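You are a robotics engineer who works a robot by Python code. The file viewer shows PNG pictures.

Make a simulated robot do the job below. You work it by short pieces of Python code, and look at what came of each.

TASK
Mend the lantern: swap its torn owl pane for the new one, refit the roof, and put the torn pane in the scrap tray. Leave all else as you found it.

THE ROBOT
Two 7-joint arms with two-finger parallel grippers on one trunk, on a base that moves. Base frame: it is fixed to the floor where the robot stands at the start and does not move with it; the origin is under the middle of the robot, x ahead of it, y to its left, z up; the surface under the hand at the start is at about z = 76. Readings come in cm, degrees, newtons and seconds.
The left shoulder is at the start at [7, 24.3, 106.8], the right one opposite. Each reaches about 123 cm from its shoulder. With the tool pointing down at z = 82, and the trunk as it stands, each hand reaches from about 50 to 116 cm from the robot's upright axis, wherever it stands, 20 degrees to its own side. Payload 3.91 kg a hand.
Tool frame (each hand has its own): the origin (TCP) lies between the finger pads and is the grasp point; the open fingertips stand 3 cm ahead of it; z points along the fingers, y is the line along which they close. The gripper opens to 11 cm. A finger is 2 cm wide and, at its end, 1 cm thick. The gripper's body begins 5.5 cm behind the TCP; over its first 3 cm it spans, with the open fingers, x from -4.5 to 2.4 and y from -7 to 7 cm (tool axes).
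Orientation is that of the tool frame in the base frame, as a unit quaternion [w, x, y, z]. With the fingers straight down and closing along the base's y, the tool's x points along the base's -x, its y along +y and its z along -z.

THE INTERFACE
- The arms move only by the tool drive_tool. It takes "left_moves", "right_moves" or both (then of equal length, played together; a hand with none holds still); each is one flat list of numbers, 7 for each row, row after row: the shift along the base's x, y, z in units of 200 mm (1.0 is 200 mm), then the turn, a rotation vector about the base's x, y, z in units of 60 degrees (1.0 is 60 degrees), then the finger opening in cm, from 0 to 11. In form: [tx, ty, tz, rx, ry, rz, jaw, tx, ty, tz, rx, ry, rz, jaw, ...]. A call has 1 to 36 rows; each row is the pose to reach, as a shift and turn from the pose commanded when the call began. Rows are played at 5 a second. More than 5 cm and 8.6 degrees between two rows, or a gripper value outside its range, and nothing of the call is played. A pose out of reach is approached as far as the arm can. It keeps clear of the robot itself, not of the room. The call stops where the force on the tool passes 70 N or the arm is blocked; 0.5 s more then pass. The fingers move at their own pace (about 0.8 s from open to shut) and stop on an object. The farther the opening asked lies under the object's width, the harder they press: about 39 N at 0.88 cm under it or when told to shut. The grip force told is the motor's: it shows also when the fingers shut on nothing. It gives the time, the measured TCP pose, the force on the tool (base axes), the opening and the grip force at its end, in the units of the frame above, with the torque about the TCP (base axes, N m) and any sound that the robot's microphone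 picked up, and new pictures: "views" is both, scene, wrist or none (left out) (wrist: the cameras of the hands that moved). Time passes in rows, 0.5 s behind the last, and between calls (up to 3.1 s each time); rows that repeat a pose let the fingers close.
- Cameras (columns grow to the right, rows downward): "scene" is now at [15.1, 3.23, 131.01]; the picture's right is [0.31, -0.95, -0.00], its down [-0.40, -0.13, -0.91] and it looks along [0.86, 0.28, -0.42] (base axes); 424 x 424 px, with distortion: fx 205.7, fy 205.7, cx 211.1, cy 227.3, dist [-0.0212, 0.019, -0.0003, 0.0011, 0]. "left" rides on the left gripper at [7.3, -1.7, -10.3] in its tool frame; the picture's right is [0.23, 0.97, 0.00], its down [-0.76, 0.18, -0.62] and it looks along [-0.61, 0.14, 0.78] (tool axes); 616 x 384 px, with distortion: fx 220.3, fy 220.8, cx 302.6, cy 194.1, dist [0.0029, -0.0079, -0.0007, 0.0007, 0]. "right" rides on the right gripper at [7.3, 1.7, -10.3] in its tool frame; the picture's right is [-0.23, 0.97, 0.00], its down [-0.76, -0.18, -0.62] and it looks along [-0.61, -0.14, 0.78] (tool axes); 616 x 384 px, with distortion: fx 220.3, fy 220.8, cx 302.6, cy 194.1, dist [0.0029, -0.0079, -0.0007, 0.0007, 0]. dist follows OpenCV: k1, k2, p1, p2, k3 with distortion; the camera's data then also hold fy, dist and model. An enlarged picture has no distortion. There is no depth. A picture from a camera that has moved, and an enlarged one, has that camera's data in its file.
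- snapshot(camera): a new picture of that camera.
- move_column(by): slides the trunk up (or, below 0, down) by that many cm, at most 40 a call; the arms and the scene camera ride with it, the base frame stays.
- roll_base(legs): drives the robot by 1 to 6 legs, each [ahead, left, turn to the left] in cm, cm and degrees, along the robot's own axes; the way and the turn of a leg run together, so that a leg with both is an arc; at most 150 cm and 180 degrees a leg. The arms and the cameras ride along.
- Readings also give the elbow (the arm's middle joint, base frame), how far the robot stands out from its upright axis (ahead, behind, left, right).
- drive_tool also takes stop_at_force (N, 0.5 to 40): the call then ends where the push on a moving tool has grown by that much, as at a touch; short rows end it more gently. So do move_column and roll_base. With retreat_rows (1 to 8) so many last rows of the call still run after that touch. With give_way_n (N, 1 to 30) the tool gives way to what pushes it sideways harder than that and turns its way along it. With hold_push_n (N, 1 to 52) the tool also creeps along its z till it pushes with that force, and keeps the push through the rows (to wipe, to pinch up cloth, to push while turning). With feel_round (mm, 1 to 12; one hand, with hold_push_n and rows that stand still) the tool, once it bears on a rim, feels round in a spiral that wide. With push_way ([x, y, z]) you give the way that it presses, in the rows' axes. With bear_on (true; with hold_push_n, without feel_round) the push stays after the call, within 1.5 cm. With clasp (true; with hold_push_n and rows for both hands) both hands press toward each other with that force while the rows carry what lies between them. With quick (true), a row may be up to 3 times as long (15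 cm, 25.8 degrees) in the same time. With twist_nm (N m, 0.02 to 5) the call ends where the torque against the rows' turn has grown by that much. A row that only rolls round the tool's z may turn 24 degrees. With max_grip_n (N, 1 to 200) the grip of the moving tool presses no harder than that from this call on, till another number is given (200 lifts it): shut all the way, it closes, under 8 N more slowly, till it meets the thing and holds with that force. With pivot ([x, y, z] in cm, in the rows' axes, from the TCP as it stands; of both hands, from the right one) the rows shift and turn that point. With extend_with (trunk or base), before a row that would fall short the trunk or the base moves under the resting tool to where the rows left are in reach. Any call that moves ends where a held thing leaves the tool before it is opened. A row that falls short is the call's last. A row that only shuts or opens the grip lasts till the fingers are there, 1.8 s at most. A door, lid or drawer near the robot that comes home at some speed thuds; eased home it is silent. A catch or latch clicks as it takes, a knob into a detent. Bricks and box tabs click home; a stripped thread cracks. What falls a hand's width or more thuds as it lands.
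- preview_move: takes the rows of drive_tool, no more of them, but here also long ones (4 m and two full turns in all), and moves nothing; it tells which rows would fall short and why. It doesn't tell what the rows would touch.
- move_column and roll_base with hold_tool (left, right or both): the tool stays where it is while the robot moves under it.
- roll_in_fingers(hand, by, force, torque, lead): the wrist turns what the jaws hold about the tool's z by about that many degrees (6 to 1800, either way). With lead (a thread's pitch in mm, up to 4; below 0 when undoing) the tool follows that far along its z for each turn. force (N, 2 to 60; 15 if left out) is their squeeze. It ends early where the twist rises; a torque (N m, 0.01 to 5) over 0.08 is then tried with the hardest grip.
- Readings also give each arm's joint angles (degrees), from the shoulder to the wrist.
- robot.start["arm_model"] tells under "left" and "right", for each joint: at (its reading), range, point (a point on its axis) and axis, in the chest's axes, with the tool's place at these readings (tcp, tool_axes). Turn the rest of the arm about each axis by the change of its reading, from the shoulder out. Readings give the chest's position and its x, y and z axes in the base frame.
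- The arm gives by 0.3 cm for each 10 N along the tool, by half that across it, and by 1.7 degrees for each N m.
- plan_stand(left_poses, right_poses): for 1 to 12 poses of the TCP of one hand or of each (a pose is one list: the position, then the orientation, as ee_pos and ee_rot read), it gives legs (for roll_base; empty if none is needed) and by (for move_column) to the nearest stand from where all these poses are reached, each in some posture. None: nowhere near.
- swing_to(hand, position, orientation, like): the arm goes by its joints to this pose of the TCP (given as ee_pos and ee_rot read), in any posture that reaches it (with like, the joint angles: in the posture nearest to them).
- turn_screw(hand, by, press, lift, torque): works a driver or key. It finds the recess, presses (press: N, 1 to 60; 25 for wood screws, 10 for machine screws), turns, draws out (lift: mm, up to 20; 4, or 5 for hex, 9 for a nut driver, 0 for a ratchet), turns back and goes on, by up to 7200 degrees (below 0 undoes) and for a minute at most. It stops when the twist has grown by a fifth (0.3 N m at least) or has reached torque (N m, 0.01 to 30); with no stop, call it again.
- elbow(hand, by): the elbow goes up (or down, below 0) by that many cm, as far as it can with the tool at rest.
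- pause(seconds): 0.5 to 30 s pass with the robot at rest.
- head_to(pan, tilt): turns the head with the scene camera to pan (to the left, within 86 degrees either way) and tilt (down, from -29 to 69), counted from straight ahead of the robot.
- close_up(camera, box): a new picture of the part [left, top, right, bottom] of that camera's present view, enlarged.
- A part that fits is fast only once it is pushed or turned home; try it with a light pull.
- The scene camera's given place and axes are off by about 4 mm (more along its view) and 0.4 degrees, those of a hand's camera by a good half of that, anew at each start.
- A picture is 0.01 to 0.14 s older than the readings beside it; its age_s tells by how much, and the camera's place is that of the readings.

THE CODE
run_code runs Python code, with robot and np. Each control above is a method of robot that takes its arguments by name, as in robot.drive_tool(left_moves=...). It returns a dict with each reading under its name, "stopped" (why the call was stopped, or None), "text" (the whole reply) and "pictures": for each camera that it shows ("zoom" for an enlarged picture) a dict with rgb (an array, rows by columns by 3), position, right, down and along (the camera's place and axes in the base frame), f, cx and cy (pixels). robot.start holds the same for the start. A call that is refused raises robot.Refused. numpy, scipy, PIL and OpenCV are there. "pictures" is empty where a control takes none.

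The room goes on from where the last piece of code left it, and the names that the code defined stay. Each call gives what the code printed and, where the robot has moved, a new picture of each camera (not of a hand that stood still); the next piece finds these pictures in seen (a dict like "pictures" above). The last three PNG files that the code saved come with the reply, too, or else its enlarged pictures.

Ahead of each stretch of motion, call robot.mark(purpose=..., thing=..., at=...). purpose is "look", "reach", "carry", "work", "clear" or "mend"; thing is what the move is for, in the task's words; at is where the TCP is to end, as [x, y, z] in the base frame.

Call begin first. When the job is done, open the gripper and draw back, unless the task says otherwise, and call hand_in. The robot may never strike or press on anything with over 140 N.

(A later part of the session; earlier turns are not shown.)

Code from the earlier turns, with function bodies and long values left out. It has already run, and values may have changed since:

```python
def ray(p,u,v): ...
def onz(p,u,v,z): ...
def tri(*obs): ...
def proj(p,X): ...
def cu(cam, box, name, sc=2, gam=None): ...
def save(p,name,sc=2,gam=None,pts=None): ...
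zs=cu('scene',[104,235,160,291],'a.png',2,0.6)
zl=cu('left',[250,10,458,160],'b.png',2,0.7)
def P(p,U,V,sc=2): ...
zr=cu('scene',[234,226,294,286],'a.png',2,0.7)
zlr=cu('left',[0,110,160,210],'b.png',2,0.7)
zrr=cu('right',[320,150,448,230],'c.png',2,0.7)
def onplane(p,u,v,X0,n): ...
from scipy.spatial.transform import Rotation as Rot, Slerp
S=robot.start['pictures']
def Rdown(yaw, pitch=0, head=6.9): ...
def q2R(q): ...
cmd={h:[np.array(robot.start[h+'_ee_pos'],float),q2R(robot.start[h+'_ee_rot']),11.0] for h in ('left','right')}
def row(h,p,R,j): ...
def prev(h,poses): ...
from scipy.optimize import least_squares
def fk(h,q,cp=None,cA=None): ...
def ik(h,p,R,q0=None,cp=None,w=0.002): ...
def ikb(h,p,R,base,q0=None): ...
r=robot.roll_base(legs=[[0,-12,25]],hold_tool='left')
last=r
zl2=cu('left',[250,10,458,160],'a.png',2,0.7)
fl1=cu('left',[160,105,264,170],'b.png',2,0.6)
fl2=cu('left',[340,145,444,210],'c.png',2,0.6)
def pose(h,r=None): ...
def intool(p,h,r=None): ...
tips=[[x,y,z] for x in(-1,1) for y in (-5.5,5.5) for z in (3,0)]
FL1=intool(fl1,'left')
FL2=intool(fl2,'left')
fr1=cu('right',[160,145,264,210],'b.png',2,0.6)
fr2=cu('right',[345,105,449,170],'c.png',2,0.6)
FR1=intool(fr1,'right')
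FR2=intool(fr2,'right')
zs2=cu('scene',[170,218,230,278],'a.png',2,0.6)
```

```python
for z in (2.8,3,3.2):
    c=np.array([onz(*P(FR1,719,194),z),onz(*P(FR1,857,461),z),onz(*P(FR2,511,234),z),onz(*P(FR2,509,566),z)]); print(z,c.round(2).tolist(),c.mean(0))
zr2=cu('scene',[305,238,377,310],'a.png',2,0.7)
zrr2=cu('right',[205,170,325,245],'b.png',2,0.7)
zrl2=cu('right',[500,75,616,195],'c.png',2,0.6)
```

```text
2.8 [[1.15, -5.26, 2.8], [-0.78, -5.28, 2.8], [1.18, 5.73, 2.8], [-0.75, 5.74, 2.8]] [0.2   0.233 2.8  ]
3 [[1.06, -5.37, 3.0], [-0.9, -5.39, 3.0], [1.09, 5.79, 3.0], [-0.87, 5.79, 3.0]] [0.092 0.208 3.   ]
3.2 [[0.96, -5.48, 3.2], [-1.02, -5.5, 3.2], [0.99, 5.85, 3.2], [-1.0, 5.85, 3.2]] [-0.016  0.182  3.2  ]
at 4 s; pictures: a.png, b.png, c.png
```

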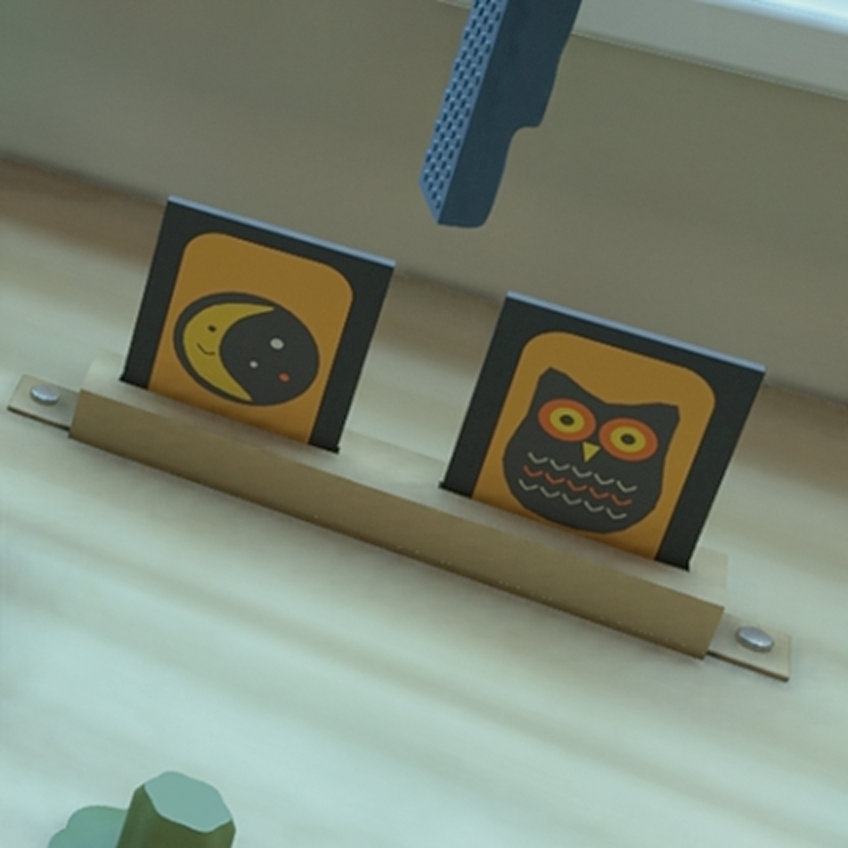

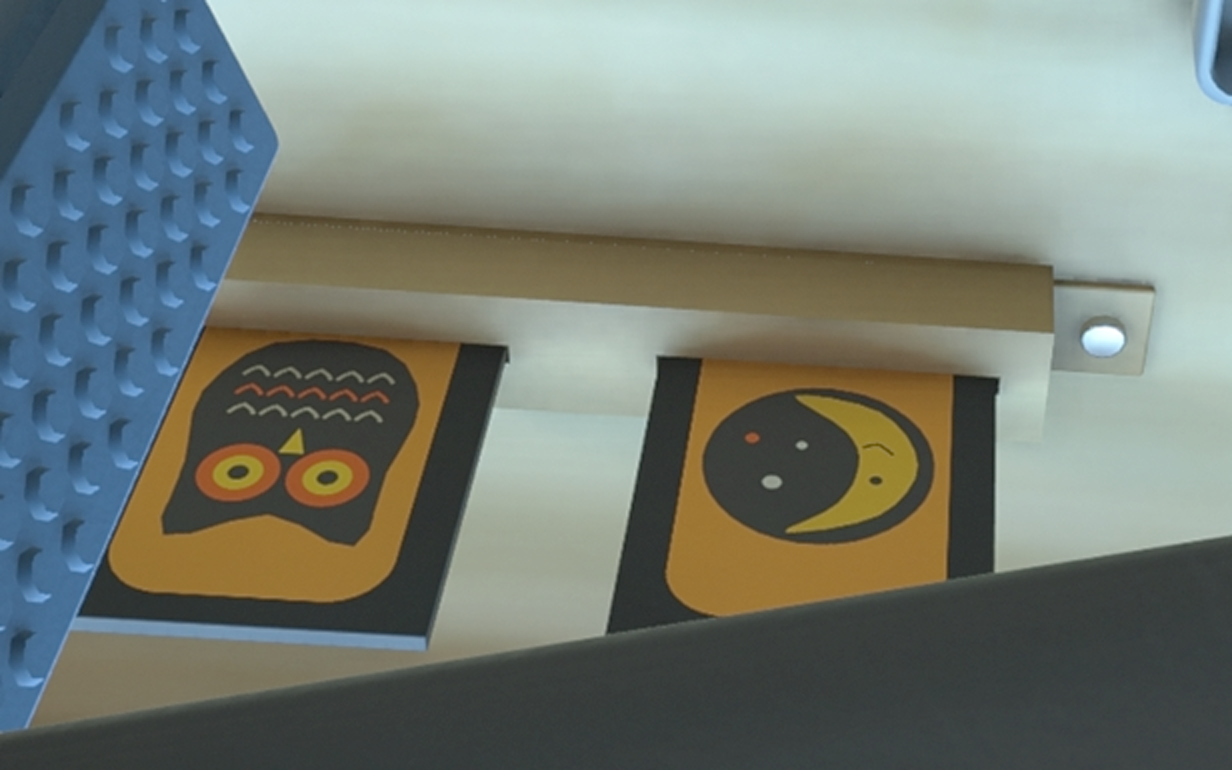

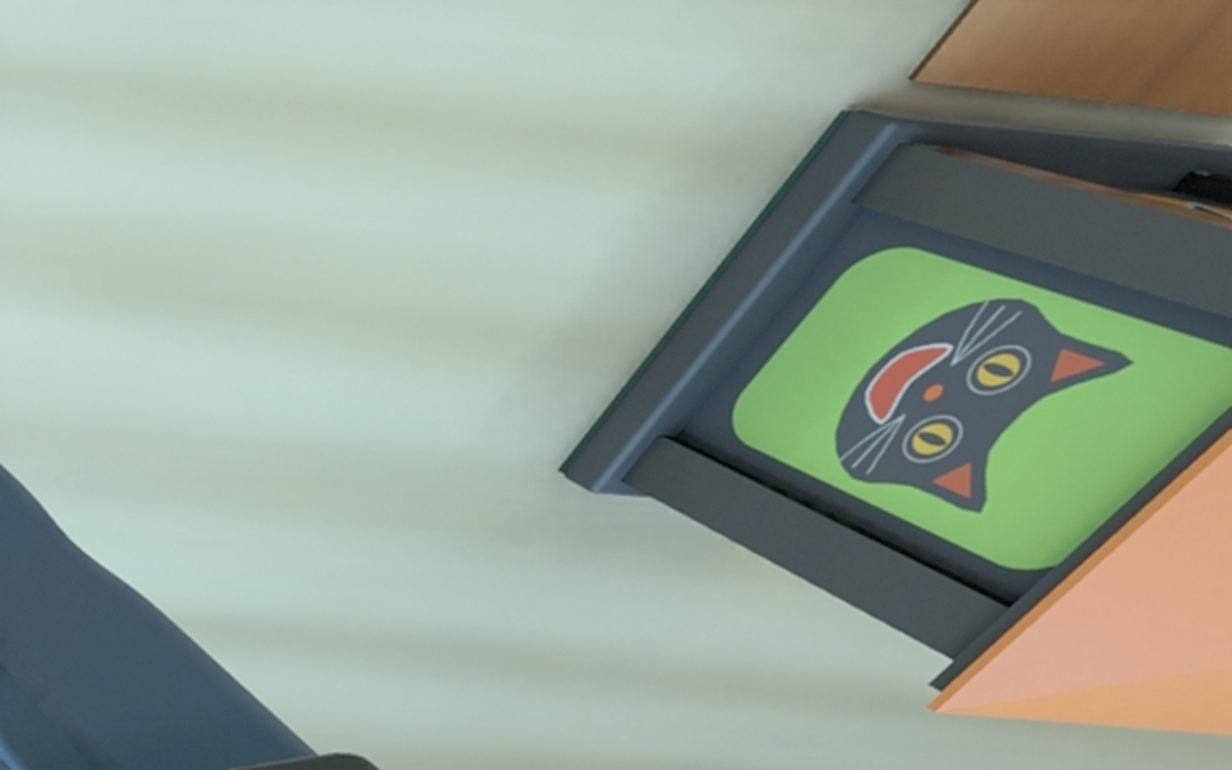

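```python
OBS=[]  # (name, cam, station, pic, U, V, sc)
def ob(cam,st,p,sc=2,**pts):
    for n,(U,V) in pts.items(): OBS.append((n,cam,st,p,(U+.5)/sc-.5,(V+.5)/sc-.5))
ob('scene',0,zs,rnr=(455,421),rnl=(74,372),rfr=(659,204),topnr=(379,229),card=(467,785),nose=(549,483),ce1=(529,480),ce2=(561,441))
ob('left',0,zl,rnr=(296,104),rnl=(865,184),rfr=(261,657),rfl=(696,702),topnr=(493,413),card=(369,73))
ob('left',1,zl2,rnr=(313,104),rnl=(881,184),rfr=(273,658),rfl=(706,703),topnr=(509,413),card=(381,76))
ob('scene',1,zs2,rnr=(451,433),rnl=(189,329),rfr=(660,295),topnr=(430,264),card=(416,741),nose=(530,502),ce1=(513,498),ce2=(546,477))
ob('right',1,zrl2,rfr=(936,711),card=(915,79),nose=(933,393),ce1=(998,370),ce2=(932,439))
ob('scene',0,zr,sL=(80,474),sR=(747,549),rTL=(118,463),rBL=(114,516),rTR=(721,528),rBR=(713,583),mTL=(169,243),beak=(585,417),dot=(293,367),red=(305,401),eL=(561,380),eR=(616,385),oTL=(491,269),oTR=(719,291))
ob('left',0,zlr,sL=(719,473),rTL=(593,456),rBL=(655,410),mTL=(276,683),dot=(254,556),red=(282,526))
ob('right',0,zrr,sR=(338,518),rTR=(393,503),rBR=(376,440),beak=(657,579))
ob('scene',1,zr2,sL=(45,393),sR=(755,636),rTL=(80,389),rBL=(69,436),rTR=(724,607),rBR=(704,658),mTL=(168,202),beak=(588,461),dot=(277,344),red=(284,377),eL=(566,419),eR=(628,439),oTL=(507,298),oTR=(765,373))
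ob('right',1,zrr2,sL=(1103,340),rTL=(1053,333),rBL=(1052,266),beak=(297,428),dot=(772,482),red=(752,438),eL=(328,477),eR=(238,472),oTL=(427,636))
ob('right',1,fr1,beak=(0,0)); OBS.pop()
FOBS=[('left',FL1,735,239,1,-1),('left',FL1,735,553,-1,-1),('left',FL2,500,173,1,1),('left',FL2,364,432,-1,1),('right',FR1,719,194,1,-1),('right',FR1,857,461,-1,-1),('right',FR2,511,234,1,1),('right',FR2,509,566,-1,1)]
def axes(p):
    M=np.array([p['right'],p['down'],p['along']]).T; u,s,vt=np.linalg.svd(M); return u@vt
NOM={'left':dict(position=np.array([7.33,-1.72,-10.27]),right=np.array([.2285,.9735,0]),down=np.array([-.761,.1785,-.6235]),along=np.array([-.607,.1425,.7818])),
     'right':dict(position=np.array([7.33,1.72,-10.27]),right=np.array([-.2285,.9735,0]),down=np.array([-.761,-.1785,-.6235]),along=np.array([-.607,-.1425,.7818]))}
CAMS=['scene','left','right']
def corr(p,c6,s6=None):
    A=axes(p); c6=np.array(c6)+(0 if s6 is None else np.array(s6))
    return np.array(p['position'])+A@c6[:3], A@Rot.from_rotvec(np.radians(c6[3:])).as_matrix()
def BA(verbose=True):
    global CAL,LM,ST,FG
    names=sorted({o[0] for o in OBS}); names=[n for n in names if len({(o[1],o[2]) for o in OBS if o[0]==n})>1]
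    sts=sorted({(o[1],o[2]) for o in OBS})
    X0=[tri(*[(o[3],o[4],o[5]) for o in OBS if o[0]==n])[0] for n in names]
    if 'rfl' in names: X0[names.index('rfl')]=np.array([74.6,61.3,87.5])
    x0=np.r_[np.zeros(18),[.97,5.5,3.0],np.zeros(6*len(sts)),np.ravel(X0)]
    use=[o for o in OBS if o[0] in names]
    def un(x): return {c:x[6*i:6*i+6] for i,c in enumerate(CAMS)},x[18:21],{s:x[21+6*i:27+6*i] for i,s in enumerate(sts)},{n:x[21+6*len(sts)+3*i:][:3] for i,n in enumerate(names)}
    def f(x):
        C,G,T,L=un(x); res=[]; cache={}
        for n,c,st,p,u,v in use:
            if id(p) not in cache: cache[id(p)]=corr(p,C[c],T[(c,st)])
            o,A=cache[id(p)]; d=A.T@(L[n]-o)
            res+=[(d[0]/d[2]*p['f']+p['cx']-u)/.7,(d[1]/d[2]*p['f']+p['cy']-v)/.7]
        for c,p,U,V,sx,sy in FOBS:
            o,A=corr(NOM[c],C[c]); d=A.T@(np.array([sx*G[0],sy*G[1],G[2]])-o)
            res+=[(d[0]/d[2]*p['f']+p['cx']-(U/2-.25))/1.5,(d[1]/d[2]*p['f']+p['cy']-(V/2-.25))/1.5]
        res+=list(C['scene']/[.4,.4,.7,.4,.4,.4])+list(C['left']/[.25,.25,.4,.25,.25,.25])+list(C['right']/[.25,.25,.4,.25,.25,.25])
        res+=list((G-[.97,5.5,3.0])/[.1,.05,.15])
        for s in sts: res+=list(T[s]/[.05,.05,.05,.08,.08,.08])
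        if 'rfl' in L: res+=[(L[k][2]-L['rnr'][2])/.03 for k in('rnl','rfr','rfl')]
        return np.array(res)
    s=least_squares(f,x0,loss='soft_l1',f_scale=2)
    CAL,FG,ST,LM=un(s.x)
    if verbose:
        print('cost',s.cost,len(s.fun)-len(x0)); print(CAL,FG)
        for k in ST: print(k,ST[k])
        for n in LM: print(n,LM[n])
        print('outliers',[(o[0],o[1],o[2],s.fun[2*i:2*i+2].round(1)) for i,o in enumerate(use) if np.abs(s.fun[2*i:2*i+2]).max()>2.5])
def fix(p,cam,st=None):
    o,A=corr(p,CAL[cam],ST.get((cam,st))); q=dict(p); q['position']=o; q['right'],q['down'],q['along']=A.T; return q
BA()
c=np.array([LM[k] for k in('rnr','rnl','rfl','rfr')]); print(c.mean(0),[round(np.linalg.norm(c[i]-c[(i+1)%4]),2) for i in range(4)],[round(np.degrees(np.arctan2(*(c[(i+1)%4]-c[i])[1::-1])),1) for i in range(4)])
print('knob',tri(P(fix(zs2,'scene',1),423,187),P(fix(zl2,'left',1),571,517)))
```

```text
cost 21.1672022383438 110
{'scene': array([ 0.159, -0.097, -0.361, -0.106, -0.081, -0.18 ]), 'left': array([-0.033,  0.182, -0.23 , -0.206,  0.011,  0.05 ]), 'right': array([ 0.008,  0.077,  0.452,  0.185, -0.117, -0.016])} [0.964 5.498 3.056]
('left', 0) [ 0.005  0.024  0.017 -0.058  0.031 -0.027]
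('left', 1) [-0.008 -0.004 -0.018  0.031 -0.022 -0.003]
('right', 0) [-0.003 -0.002  0.013  0.002 -0.007 -0.005]
('right', 1) [ 0.004 -0.018 -0.01   0.028 -0.005  0.   ]
('scene', 0) [-0.008 -0.003 -0.017  0.007 -0.006  0.014]
('scene', 1) [ 0.01   0.001  0.015 -0.011  0.003 -0.022]
beak [98.187  0.179 80.837]
card [65.188 51.296 75.846]
ce1 [70.045 51.784 82.115]
ce2 [71.744 51.981 82.126]
dot [97.103  9.266 81.471]
eL [98.158  1.05  82.025]
eR [98.408 -0.619 81.998]
mTL [96.531 13.496 85.627]
nose [70.907 51.891 81.41 ]
oTL [98.045  3.608 85.613]
oTR [99.024 -3.196 85.571]
rBL [95.266 14.408 75.793]
rBR [97.456 -4.421 75.948]
rTL [95.357 14.427 77.842]
rTR [97.671 -4.416 77.871]
red [97.187  8.784 80.258]
rfl [74.978 61.691 87.221]
rfr [76.248 51.201 87.223]
rnl [64.504 60.419 87.22 ]
rnr [65.745 49.938 87.222]
sL [96.619 15.813 76.275]
sR [99.369 -5.437 76.181]
topnr [69.317 54.481 89.791]
outliers [('nose', 'scene', 1, array([-0.5,  3.7]))]
[70.369 55.812 87.222] [np.float64(10.55), np.float64(10.55), np.float64(10.57), np.float64(10.58)] [np.float64(96.7), np.float64(6.9), np.float64(-83.1), np.float64(-173.1)]
knob (array([70.35 , 55.795, 91.606]), [0.02, 0.02])
at 4 s; pictures: none, as the robot has not moved
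```

```python
from scipy.special import comb
def sync(h):
    t,R=pose(h); cmd[h][0]=t; cmd[h][1]=R
def ease(n):
    t=np.arange(1,n+1)/n; return t*t*(3-2*t)
def bez(ctrl,s):
    ctrl=np.array(ctrl,float); k=len(ctrl)-1; t=np.linspace(0,1,400)
    B=sum(comb(k,i)*(t**i*(1-t)**(k-i))[:,None]*ctrl[i] for i in range(k+1))
    L=np.r_[0,np.cumsum(np.linalg.norm(np.diff(B,axis=0),axis=1))]
    if L[-1]<1e-9: return np.tile(ctrl[0],(len(s),1))
    return np.stack([np.interp(np.array(s)*L[-1],L,B[:,i]) for i in range(3)],1)
def sm(s,a,b):
    return np.clip((np.array(s)-a)/(b-a),0,1)
def path(h,ctrl,R1=None,j1=None,n=10,rr=(0,1),jr=(0,1),start=None):
    p0,R0,j0=cmd[h] if start is None else start
    R1=R0 if R1 is None else R1; j1=j0 if j1 is None else j1
    s=ease(n); Pp=bez([p0]+list(ctrl),s); rv=(R1*R0.inv()).as_rotvec()
    return [(Pp[i],Rot.from_rotvec(rv*sm(s[i],*rr))*R0,j0+(j1-j0)*sm(s[i],*jr)) for i in range(n)]
def rows(h,tr):
    pp=[cmd[h]]+list(tr)
    dp=max(np.linalg.norm(np.array(pp[i+1][0])-pp[i][0]) for i in range(len(tr))); da=max(np.degrees((pp[i+1][1]*pp[i][1].inv()).magnitude()) for i in range(len(tr)))
    assert dp<5 and da<8.6,(h,dp,da)
    return [float(x) for t in tr for x in row(h,*t)]
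def show(r,hs):
    print('t',r['time'],'stopped:',r['stopped'])
    skip=('trunk','robot x','stands','chest','head','time')
    for l in r['text'].split('\n'):
        if l.startswith(skip): continue
        if l.startswith(('left_','right_')) and not l.startswith(tuple(hs)): continue
        print(l)
def drive(left=None,right=None,**kw):
    global last
    T={h:t for h,t in (('left',left),('right',right)) if t is not None}
    r=robot.drive_tool(**{h+'_moves':rows(h,t) for h,t in T.items()},**kw); last=r
    for h,t in T.items():
        cmd[h]=[np.array(t[-1][0],float),t[-1][1],float(t[-1][2])]
        if r['stopped']: sync(h)
    show(r,list(T))
    for h in T:
        t,R=pose(h); print(h,'err',t-T[h][-1][0],np.degrees((R*T[h][-1][1].inv()).as_rotvec()))
    return r
def pv(left=None,right=None):
    T={h:t for h,t in (('left',left),('right',right)) if t is not None}
    print(robot.preview_move(**{h+'_moves':rows(h,t) for h,t in T.items()})['text'])
sync('left');sync('right')
YAW=6.85
ex=np.array([np.cos(np.radians(YAW)),np.sin(np.radians(YAW)),0]); ey=np.array([-ex[1],ex[0],0]); ez=np.array([0,0,1.])
KN=np.array([70.37,55.81,93.25])
robot.mark(purpose='reach',thing='lantern roof',at=KN.tolist())
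r=drive(left=path('left',[KN+[0,0,5.5],KN],Rdown(YAW),4.0,n=8,rr=(0,.8),jr=(0,.85)))
zk=cu('left',[220,80,420,205],'a.png',2,0.7)
zks=cu('scene',[175,205,235,265],'b.png',2,0.7)
```

```text
t 6.7 stopped: None
left_ee_pos: [70.31, 55.53, 93.46]
left_ee_rot: [-0.001, -0.057, 0.998, -0.002]
left_wrist_force: [-0.5, 0.2, 0.7]
left_ft_torque: [-0.02, -0.01, 0.01]
left_width: 4.11
left_grasp_force: 0.0
left_joint angles: [81.6, 44.2, -69.4, 84.0, 81.9, -103.5, 19.5]
left_elbow: [21.04, 62.72, 102.07]
left joints allow a turn about the tool's z of: [190.0, -150.0]
left err [-0.06 -0.28  0.21] [-0.236  0.101 -0.312]
at 7 s; pictures: scene, left, a.png, b.png
```

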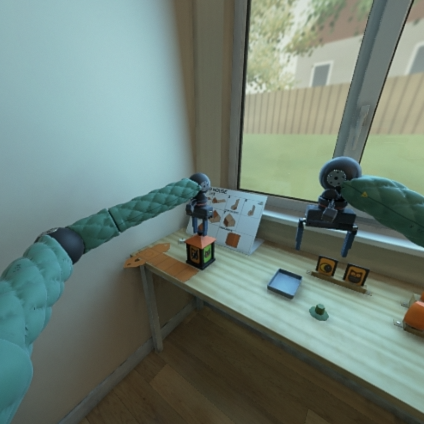

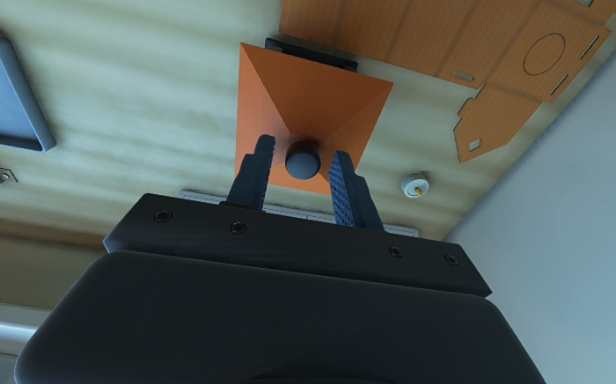

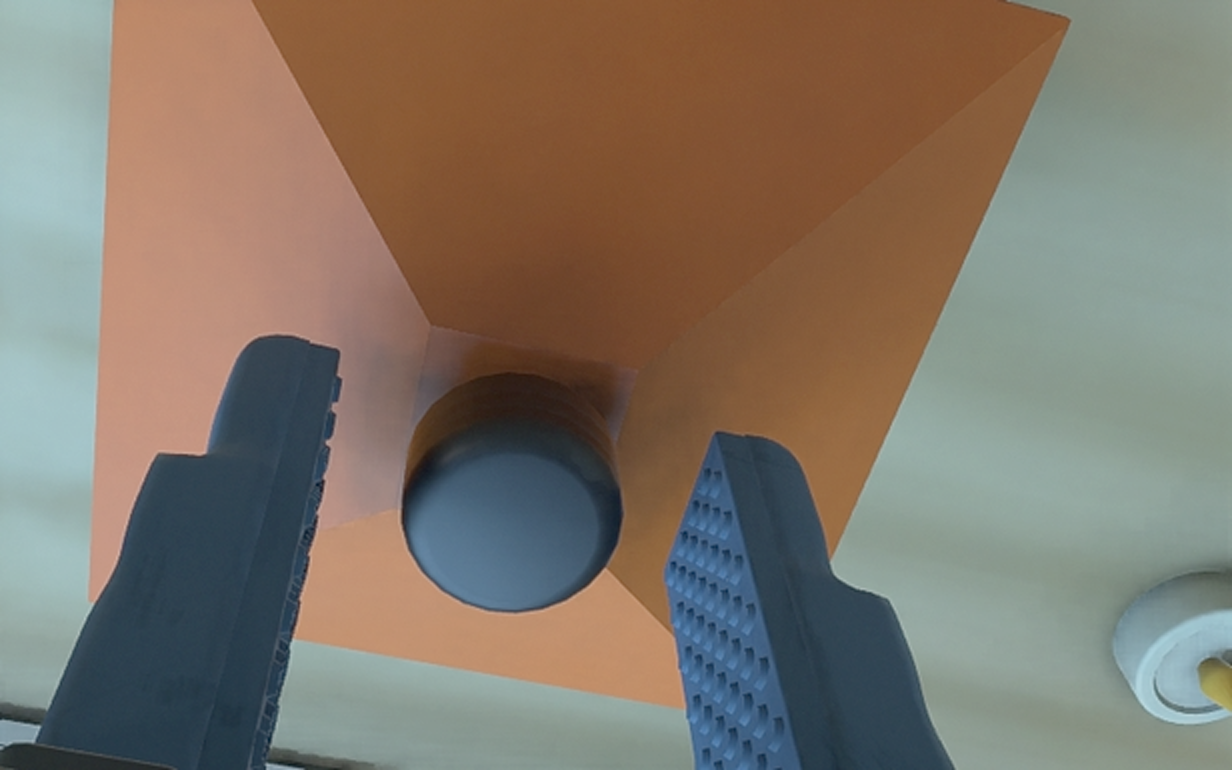

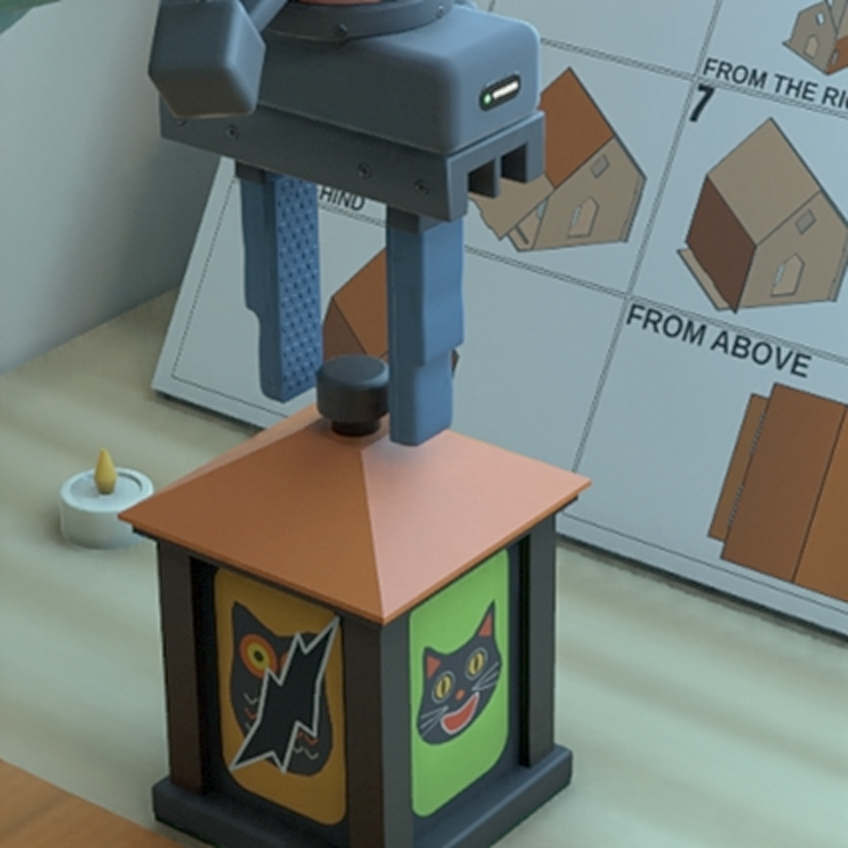

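```python
def toolcam(p,h):
    o,A=corr(NOM[h],CAL[h]); q=dict(p); q['position']=o; q['right'],q['down'],q['along']=A.T; return q
def tcp_from_cam(p,h):
    R=axes(p)@axes(NOM[h]).T; return np.array(p['position'])-R@NOM[h]['position'],Rot.from_matrix(R)
print(tcp_from_cam(zk,'left')[0], tcp_from_cam(seen['left'],'left')[0], np.degrees((tcp_from_cam(zk,'left')[1]*Rdown(YAW).inv()).as_rotvec()))
ob('left',2,zk,rnl=(1071,19),rfr=(90,603),topnr=(432,325))
ob('scene',2,zks,rnr=(384,619),rnl=(118,515),rfr=(592,481),topnr=(362,449))
BA()
Z=fix(zk,'left',2)
print('knob',onz(*P(Z,512,521),91.5))
print('tips',onz(*P(Z,340,348),90.35),onz(*P(Z,716,431),90.35))
T=toolcam(zk,'left'); print('tips tool',onz(*P(T,340,348),3.05),onz(*P(T,716,431),3.05),'knob tool',onz(*P(T,512,521),1.9), onz(*P(T,402,507),1.95),onz(*P(T,622,520),1.95))
```

```text
[70.332 55.727 93.452] [70.332 55.727 93.452] [ 0.02  -0.011 -0.395]
cost 23.344073429109056 124
{'scene': array([ 0.147, -0.066, -0.338, -0.094, -0.068, -0.189]), 'left': array([-0.035,  0.195, -0.221, -0.157,  0.015,  0.054]), 'right': array([ 0.009,  0.085,  0.461,  0.218, -0.122, -0.02 ])} [0.963 5.495 3.054]
('left', 0) [-0.008  0.017  0.015 -0.062  0.017 -0.037]
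('left', 1) [-0.021 -0.01  -0.021  0.028 -0.035 -0.013]
('left', 2) [0.023 0.012 0.005 0.011 0.026 0.019]
('right', 0) [-0.002 -0.001  0.013  0.    -0.006 -0.004]
('right', 1) [ 0.003 -0.016 -0.009  0.031 -0.008 -0.001]
('scene', 0) [-0.008 -0.003 -0.022  0.004 -0.008  0.021]
('scene', 1) [ 0.01   0.002  0.014 -0.015  0.003 -0.018]
('scene', 2) [-0.     0.     0.007  0.007  0.002 -0.01 ]
beak [98.169  0.176 80.833]
card [65.178 51.27  75.846]
ce1 [70.04  51.765 82.107]
ce2 [71.739 51.961 82.118]
dot [97.078  9.258 81.472]
eL [98.141  1.046 82.02 ]
eR [98.392 -0.622 81.993]
mTL [96.51  13.487 85.625]
nose [70.902 51.872 81.403]
oTL [98.032  3.604 85.604]
oTR [99.004 -3.199 85.566]
rBL [95.239 14.396 75.798]
rBR [97.431 -4.423 75.95 ]
rTL [95.331 14.416 77.846]
rTR [97.648 -4.418 77.871]
red [97.161  8.776 80.261]
rfl [74.971 61.669 87.211]
rfr [76.249 51.18  87.214]
rnl [64.499 60.402 87.207]
rnr [65.739 49.918 87.211]
sL [96.591 15.801 76.278]
sR [99.34  -5.438 76.186]
topnr [69.305 54.458 89.787]
outliers [('nose', 'scene', 1, array([-0.5,  3.7]))]
knob [70.376 55.771 91.5  ]
tips [69.631 53.559 90.35 ] [69.177 57.756 90.35 ]
tips tool [ 0.968 -2.107  3.05 ] [0.949 2.097 3.05 ] knob tool [-0.013 -0.001  1.9  ] [-0.14  -1.168  1.95 ] [0.236 1.146 1.95 ]
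at 7 s; pictures: none, as the robot has not moved
```

```python
r=drive(left=[(cmd['left'][0]-[0,0,.12],cmd['left'][1],0)],max_grip_n=25,views='wrist')
G0=tcp_from_cam(r['pictures']['left'],'left'); print('grasp pose',G0[0],np.degrees((G0[1]*Rdown(YAW).inv()).as_rotvec()))
KNcmd=cmd['left'][0].copy()
zg=cu('left',[180,35,452,205],'c.png',2,0.7)
robot.mark(purpose='carry',thing='lantern roof',at=(KNcmd+[0,0,2.5]).tolist())
r=drive(left=path('left',[KNcmd+[0,0,2.5]],n=5),stop_at_force=12)
zk2=cu('left',[180,35,452,205],'a.png',2,0.7)
zks2=cu('scene',[168,212,232,276],'b.png',2,0.6)
```

```text
t 8.0 stopped: None
left_ee_pos: [70.43, 55.7, 93.4]
left_ee_rot: [0.001, -0.059, 0.998, 0.0]
left_wrist_force: [-0.8, 2.0, 0.3]
left_ft_torque: [0.05, 0.01, -0.03]
left_width: 2.22
left_grasp_force: 22.2
left_joint angles: [81.4, 44.3, -69.3, 84.3, 81.7, -103.3, 19.9]
left_elbow: [20.89, 62.5, 102.06]
left joints allow a turn about the tool's z of: [190.0, -150.0]
left err [ 0.06 -0.11  0.27] [ 0.007 -0.114 -0.083]
grasp pose [70.267 55.781 93.291] [ 0.028 -0.157 -0.132]
t 9.5 stopped: None
left_ee_pos: [70.08, 55.65, 95.69]
left_ee_rot: [0.001, -0.062, 0.998, 0.0]
left_wrist_force: [0.8, 0.5, -0.1]
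left_ft_torque: [0.0, -0.01, -0.03]
left_width: 2.22
left_grasp_force: 22.7
left_joint angles: [82.6, 44.1, -68.6, 84.1, 82.4, -105.0, 20.1]
left_elbow: [21.26, 62.48, 102.94]
left joints allow a turn about the tool's z of: [190.0, -150.0]
heard: pop
left err [-0.29 -0.16  0.06] [ 0.007 -0.114  0.26 ]
at 10 s; pictures: scene, left, c.png, a.png, b.png
```

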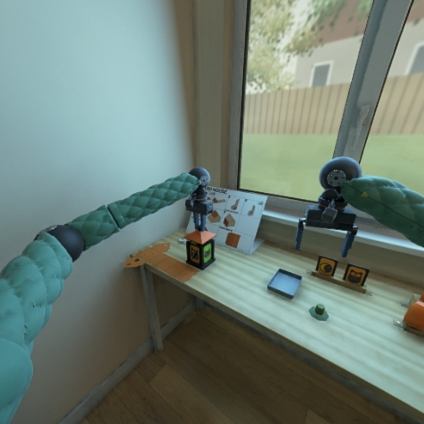

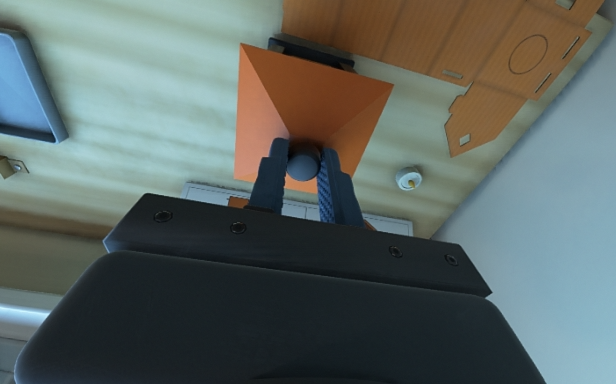

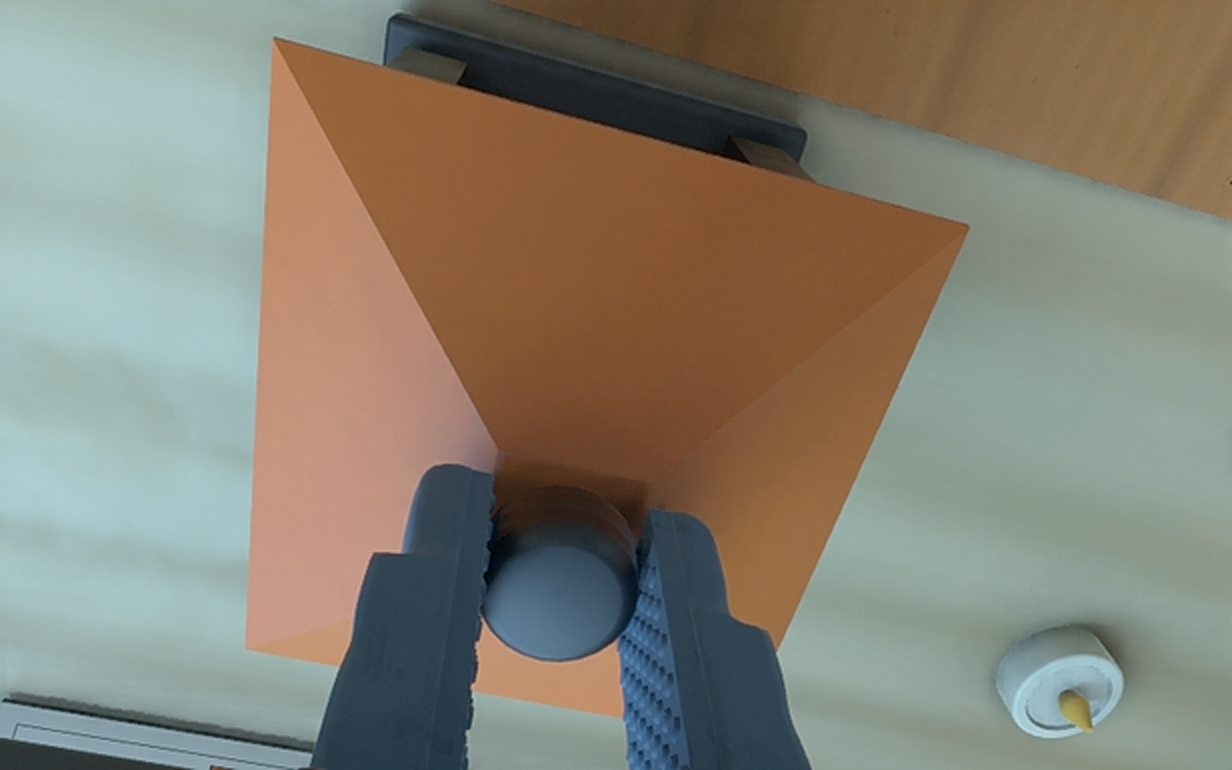

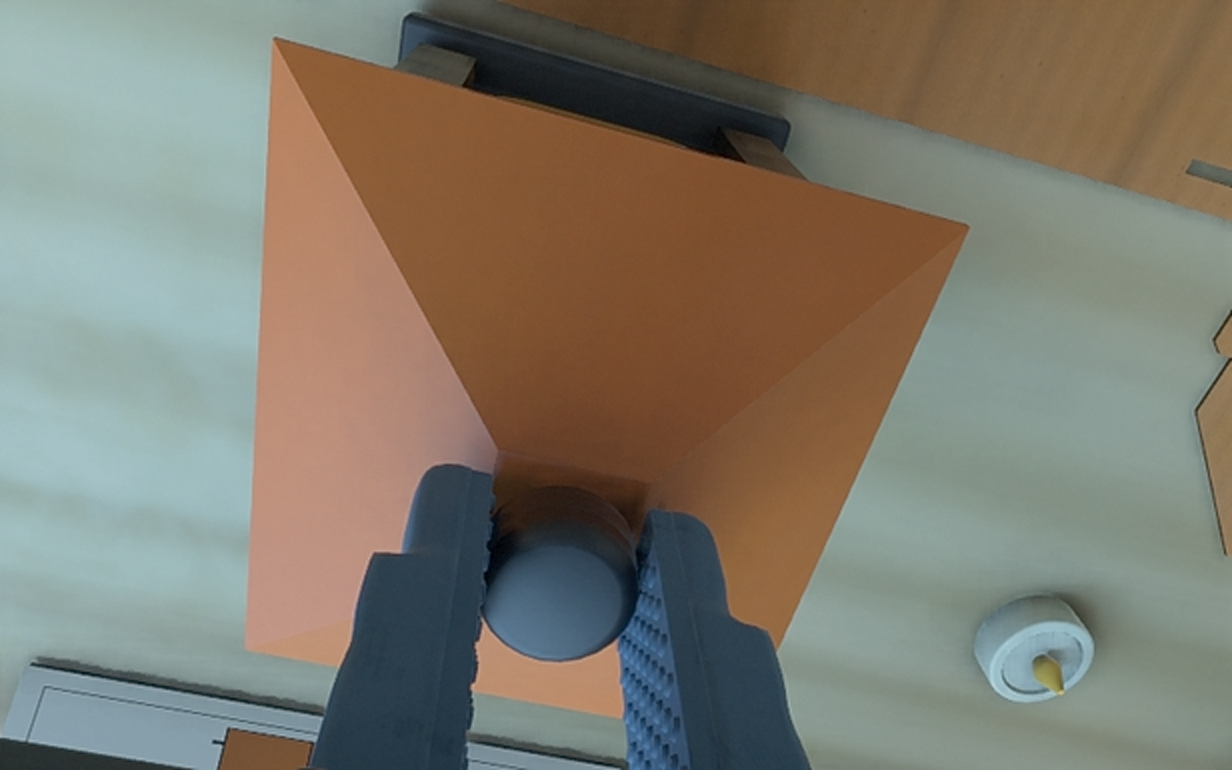

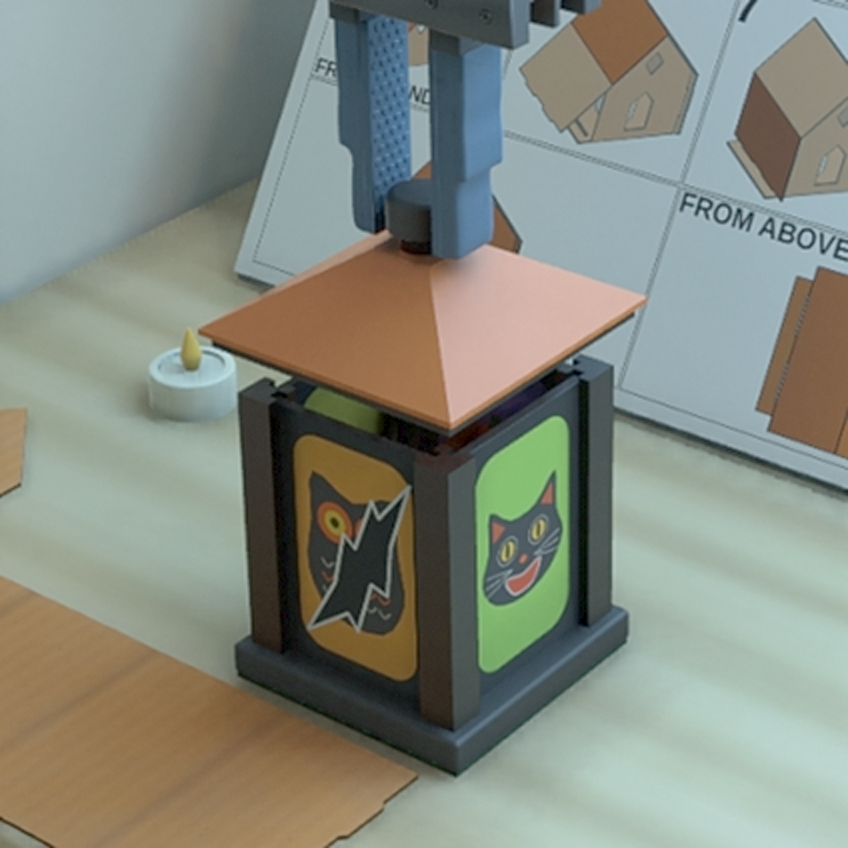

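```python
C=np.array([70.365,55.79,0]); PF=C-3.76*ex
RP=Rdown(YAW-90)
ASIDE=np.array([66.5,77.0,98.5])
tl=path('left',[cmd['left'][0]+[0,0,4],cmd['left'][0]+[0,2,4],ASIDE],n=12); tl+= [tl[-1]]*10
tr=path('right',[PF+[1,-8,104],PF+[0,0,102],PF+[0,0,93.5]],RP,3.0,n=22,rr=(0,.9),jr=(.2,.9))
pv(left=tl,right=tr)
for i in range(0,22,2): print(i,tl[i][0],tr[i][0])
```

```text
every row is in reach
0 [70.37  55.821 96.095] [ 73.483   9.196 102.72 ]
2 [70.164 57.465 98.598] [ 73.134  11.476 102.793]
4 [69.303 62.538 99.148] [ 72.504  15.594 102.909]
6 [68.223 68.29  98.98 ] [ 71.667  21.093 103.021]
8 [67.224 73.384 98.71 ] [ 70.694  27.514 103.067]
10 [66.592 76.545 98.527] [ 69.661  34.394 102.954]
12 [66.5 77.  98.5] [ 68.64   41.265 102.533]
14 [66.5 77.  98.5] [ 67.714  47.609 101.535]
16 [66.5 77.  98.5] [66.995 52.665 99.417]
18 [66.5 77.  98.5] [66.674 55.017 96.088]
20 [66.5 77.  98.5] [66.632 55.338 93.81 ]
at 10 s; pictures: scene
```

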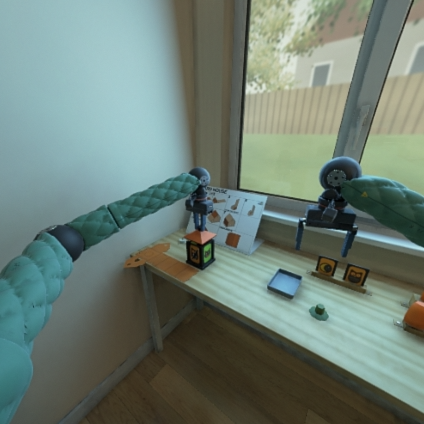

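```python
robot.mark(purpose='carry',thing='lantern roof',at=ASIDE.tolist())
r=drive(left=path('left',[cmd['left'][0]+[0,0,4],cmd['left'][0]+[0,2,4],ASIDE],n=10))
zo=cu('scene',[176,226,226,276],'a.png',2,0.5)
print(proj(r['pictures']['left'],[C+[0,0,86.5],C+[0,0,76]]))
zol=cu('left',[0,20,208,150],'b.png',2,0.5)
zroof=cu('scene',[150,195,200,245],'c.png',2,0.6)
```

```text
t 12.0 stopped: None
left_ee_pos: [66.2, 76.92, 98.5]
left_ee_rot: [0.001, -0.062, 0.998, 0.001]
left_wrist_force: [0.0, -0.5, -0.7]
left_ft_torque: [-0.02, 0.0, 0.0]
left_width: 2.22
left_grasp_force: 22.6
left_joint angles: [89.5, 48.2, -74.1, 63.7, 82.5, -103.0, -3.2]
left_elbow: [17.99, 64.19, 107.48]
left joints allow a turn about the tool's z of: [160.0, -180.0]
left err [-0.3  -0.08  0.  ] [ 0.121 -0.108  0.26 ]
Traceback (most recent call last):
  File "code19", line 5, in <module>
    print(proj(r['pictures']['left'],[C+[0,0,86.5],C+[0,0,76]]))
               ~~~~~~~~~~~~~^^^^^^^^
KeyError: 'left'
at 12 s; pictures: scene, left, a.png
```

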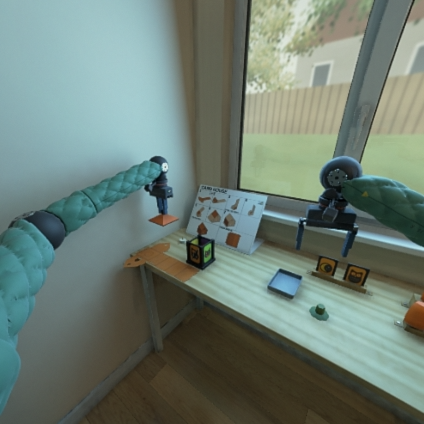

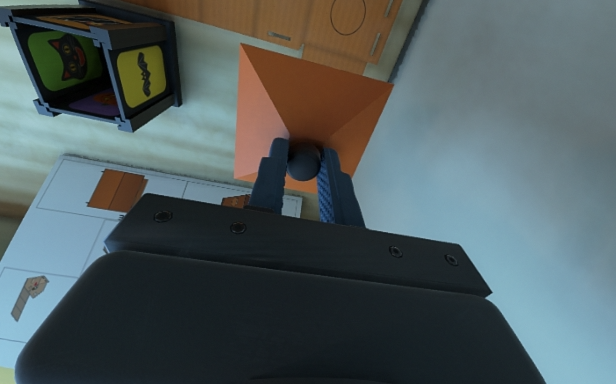

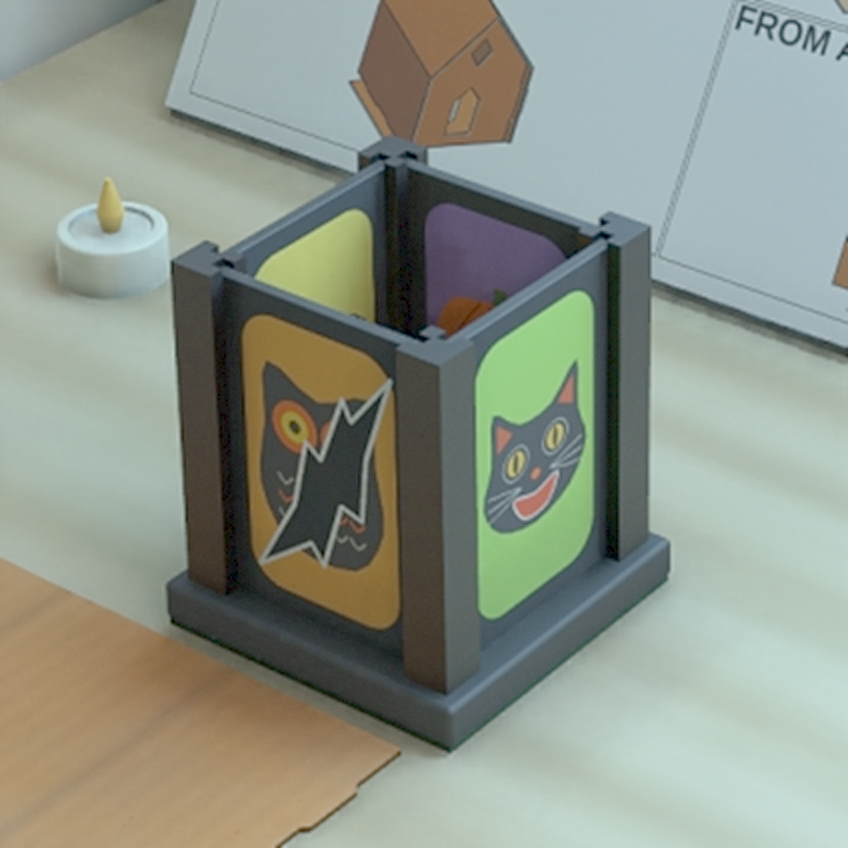

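```python
zol=cu('left',[0,0,216,135],'b.png',2,0.5)
zol2=cu('left',[60,5,164,70],'c.png',2,0.5)
zroof=cu('scene',[138,195,188,245],'a.png',2,0.6)
```

```text
at 12 s; pictures: b.png, c.png, a.png
```

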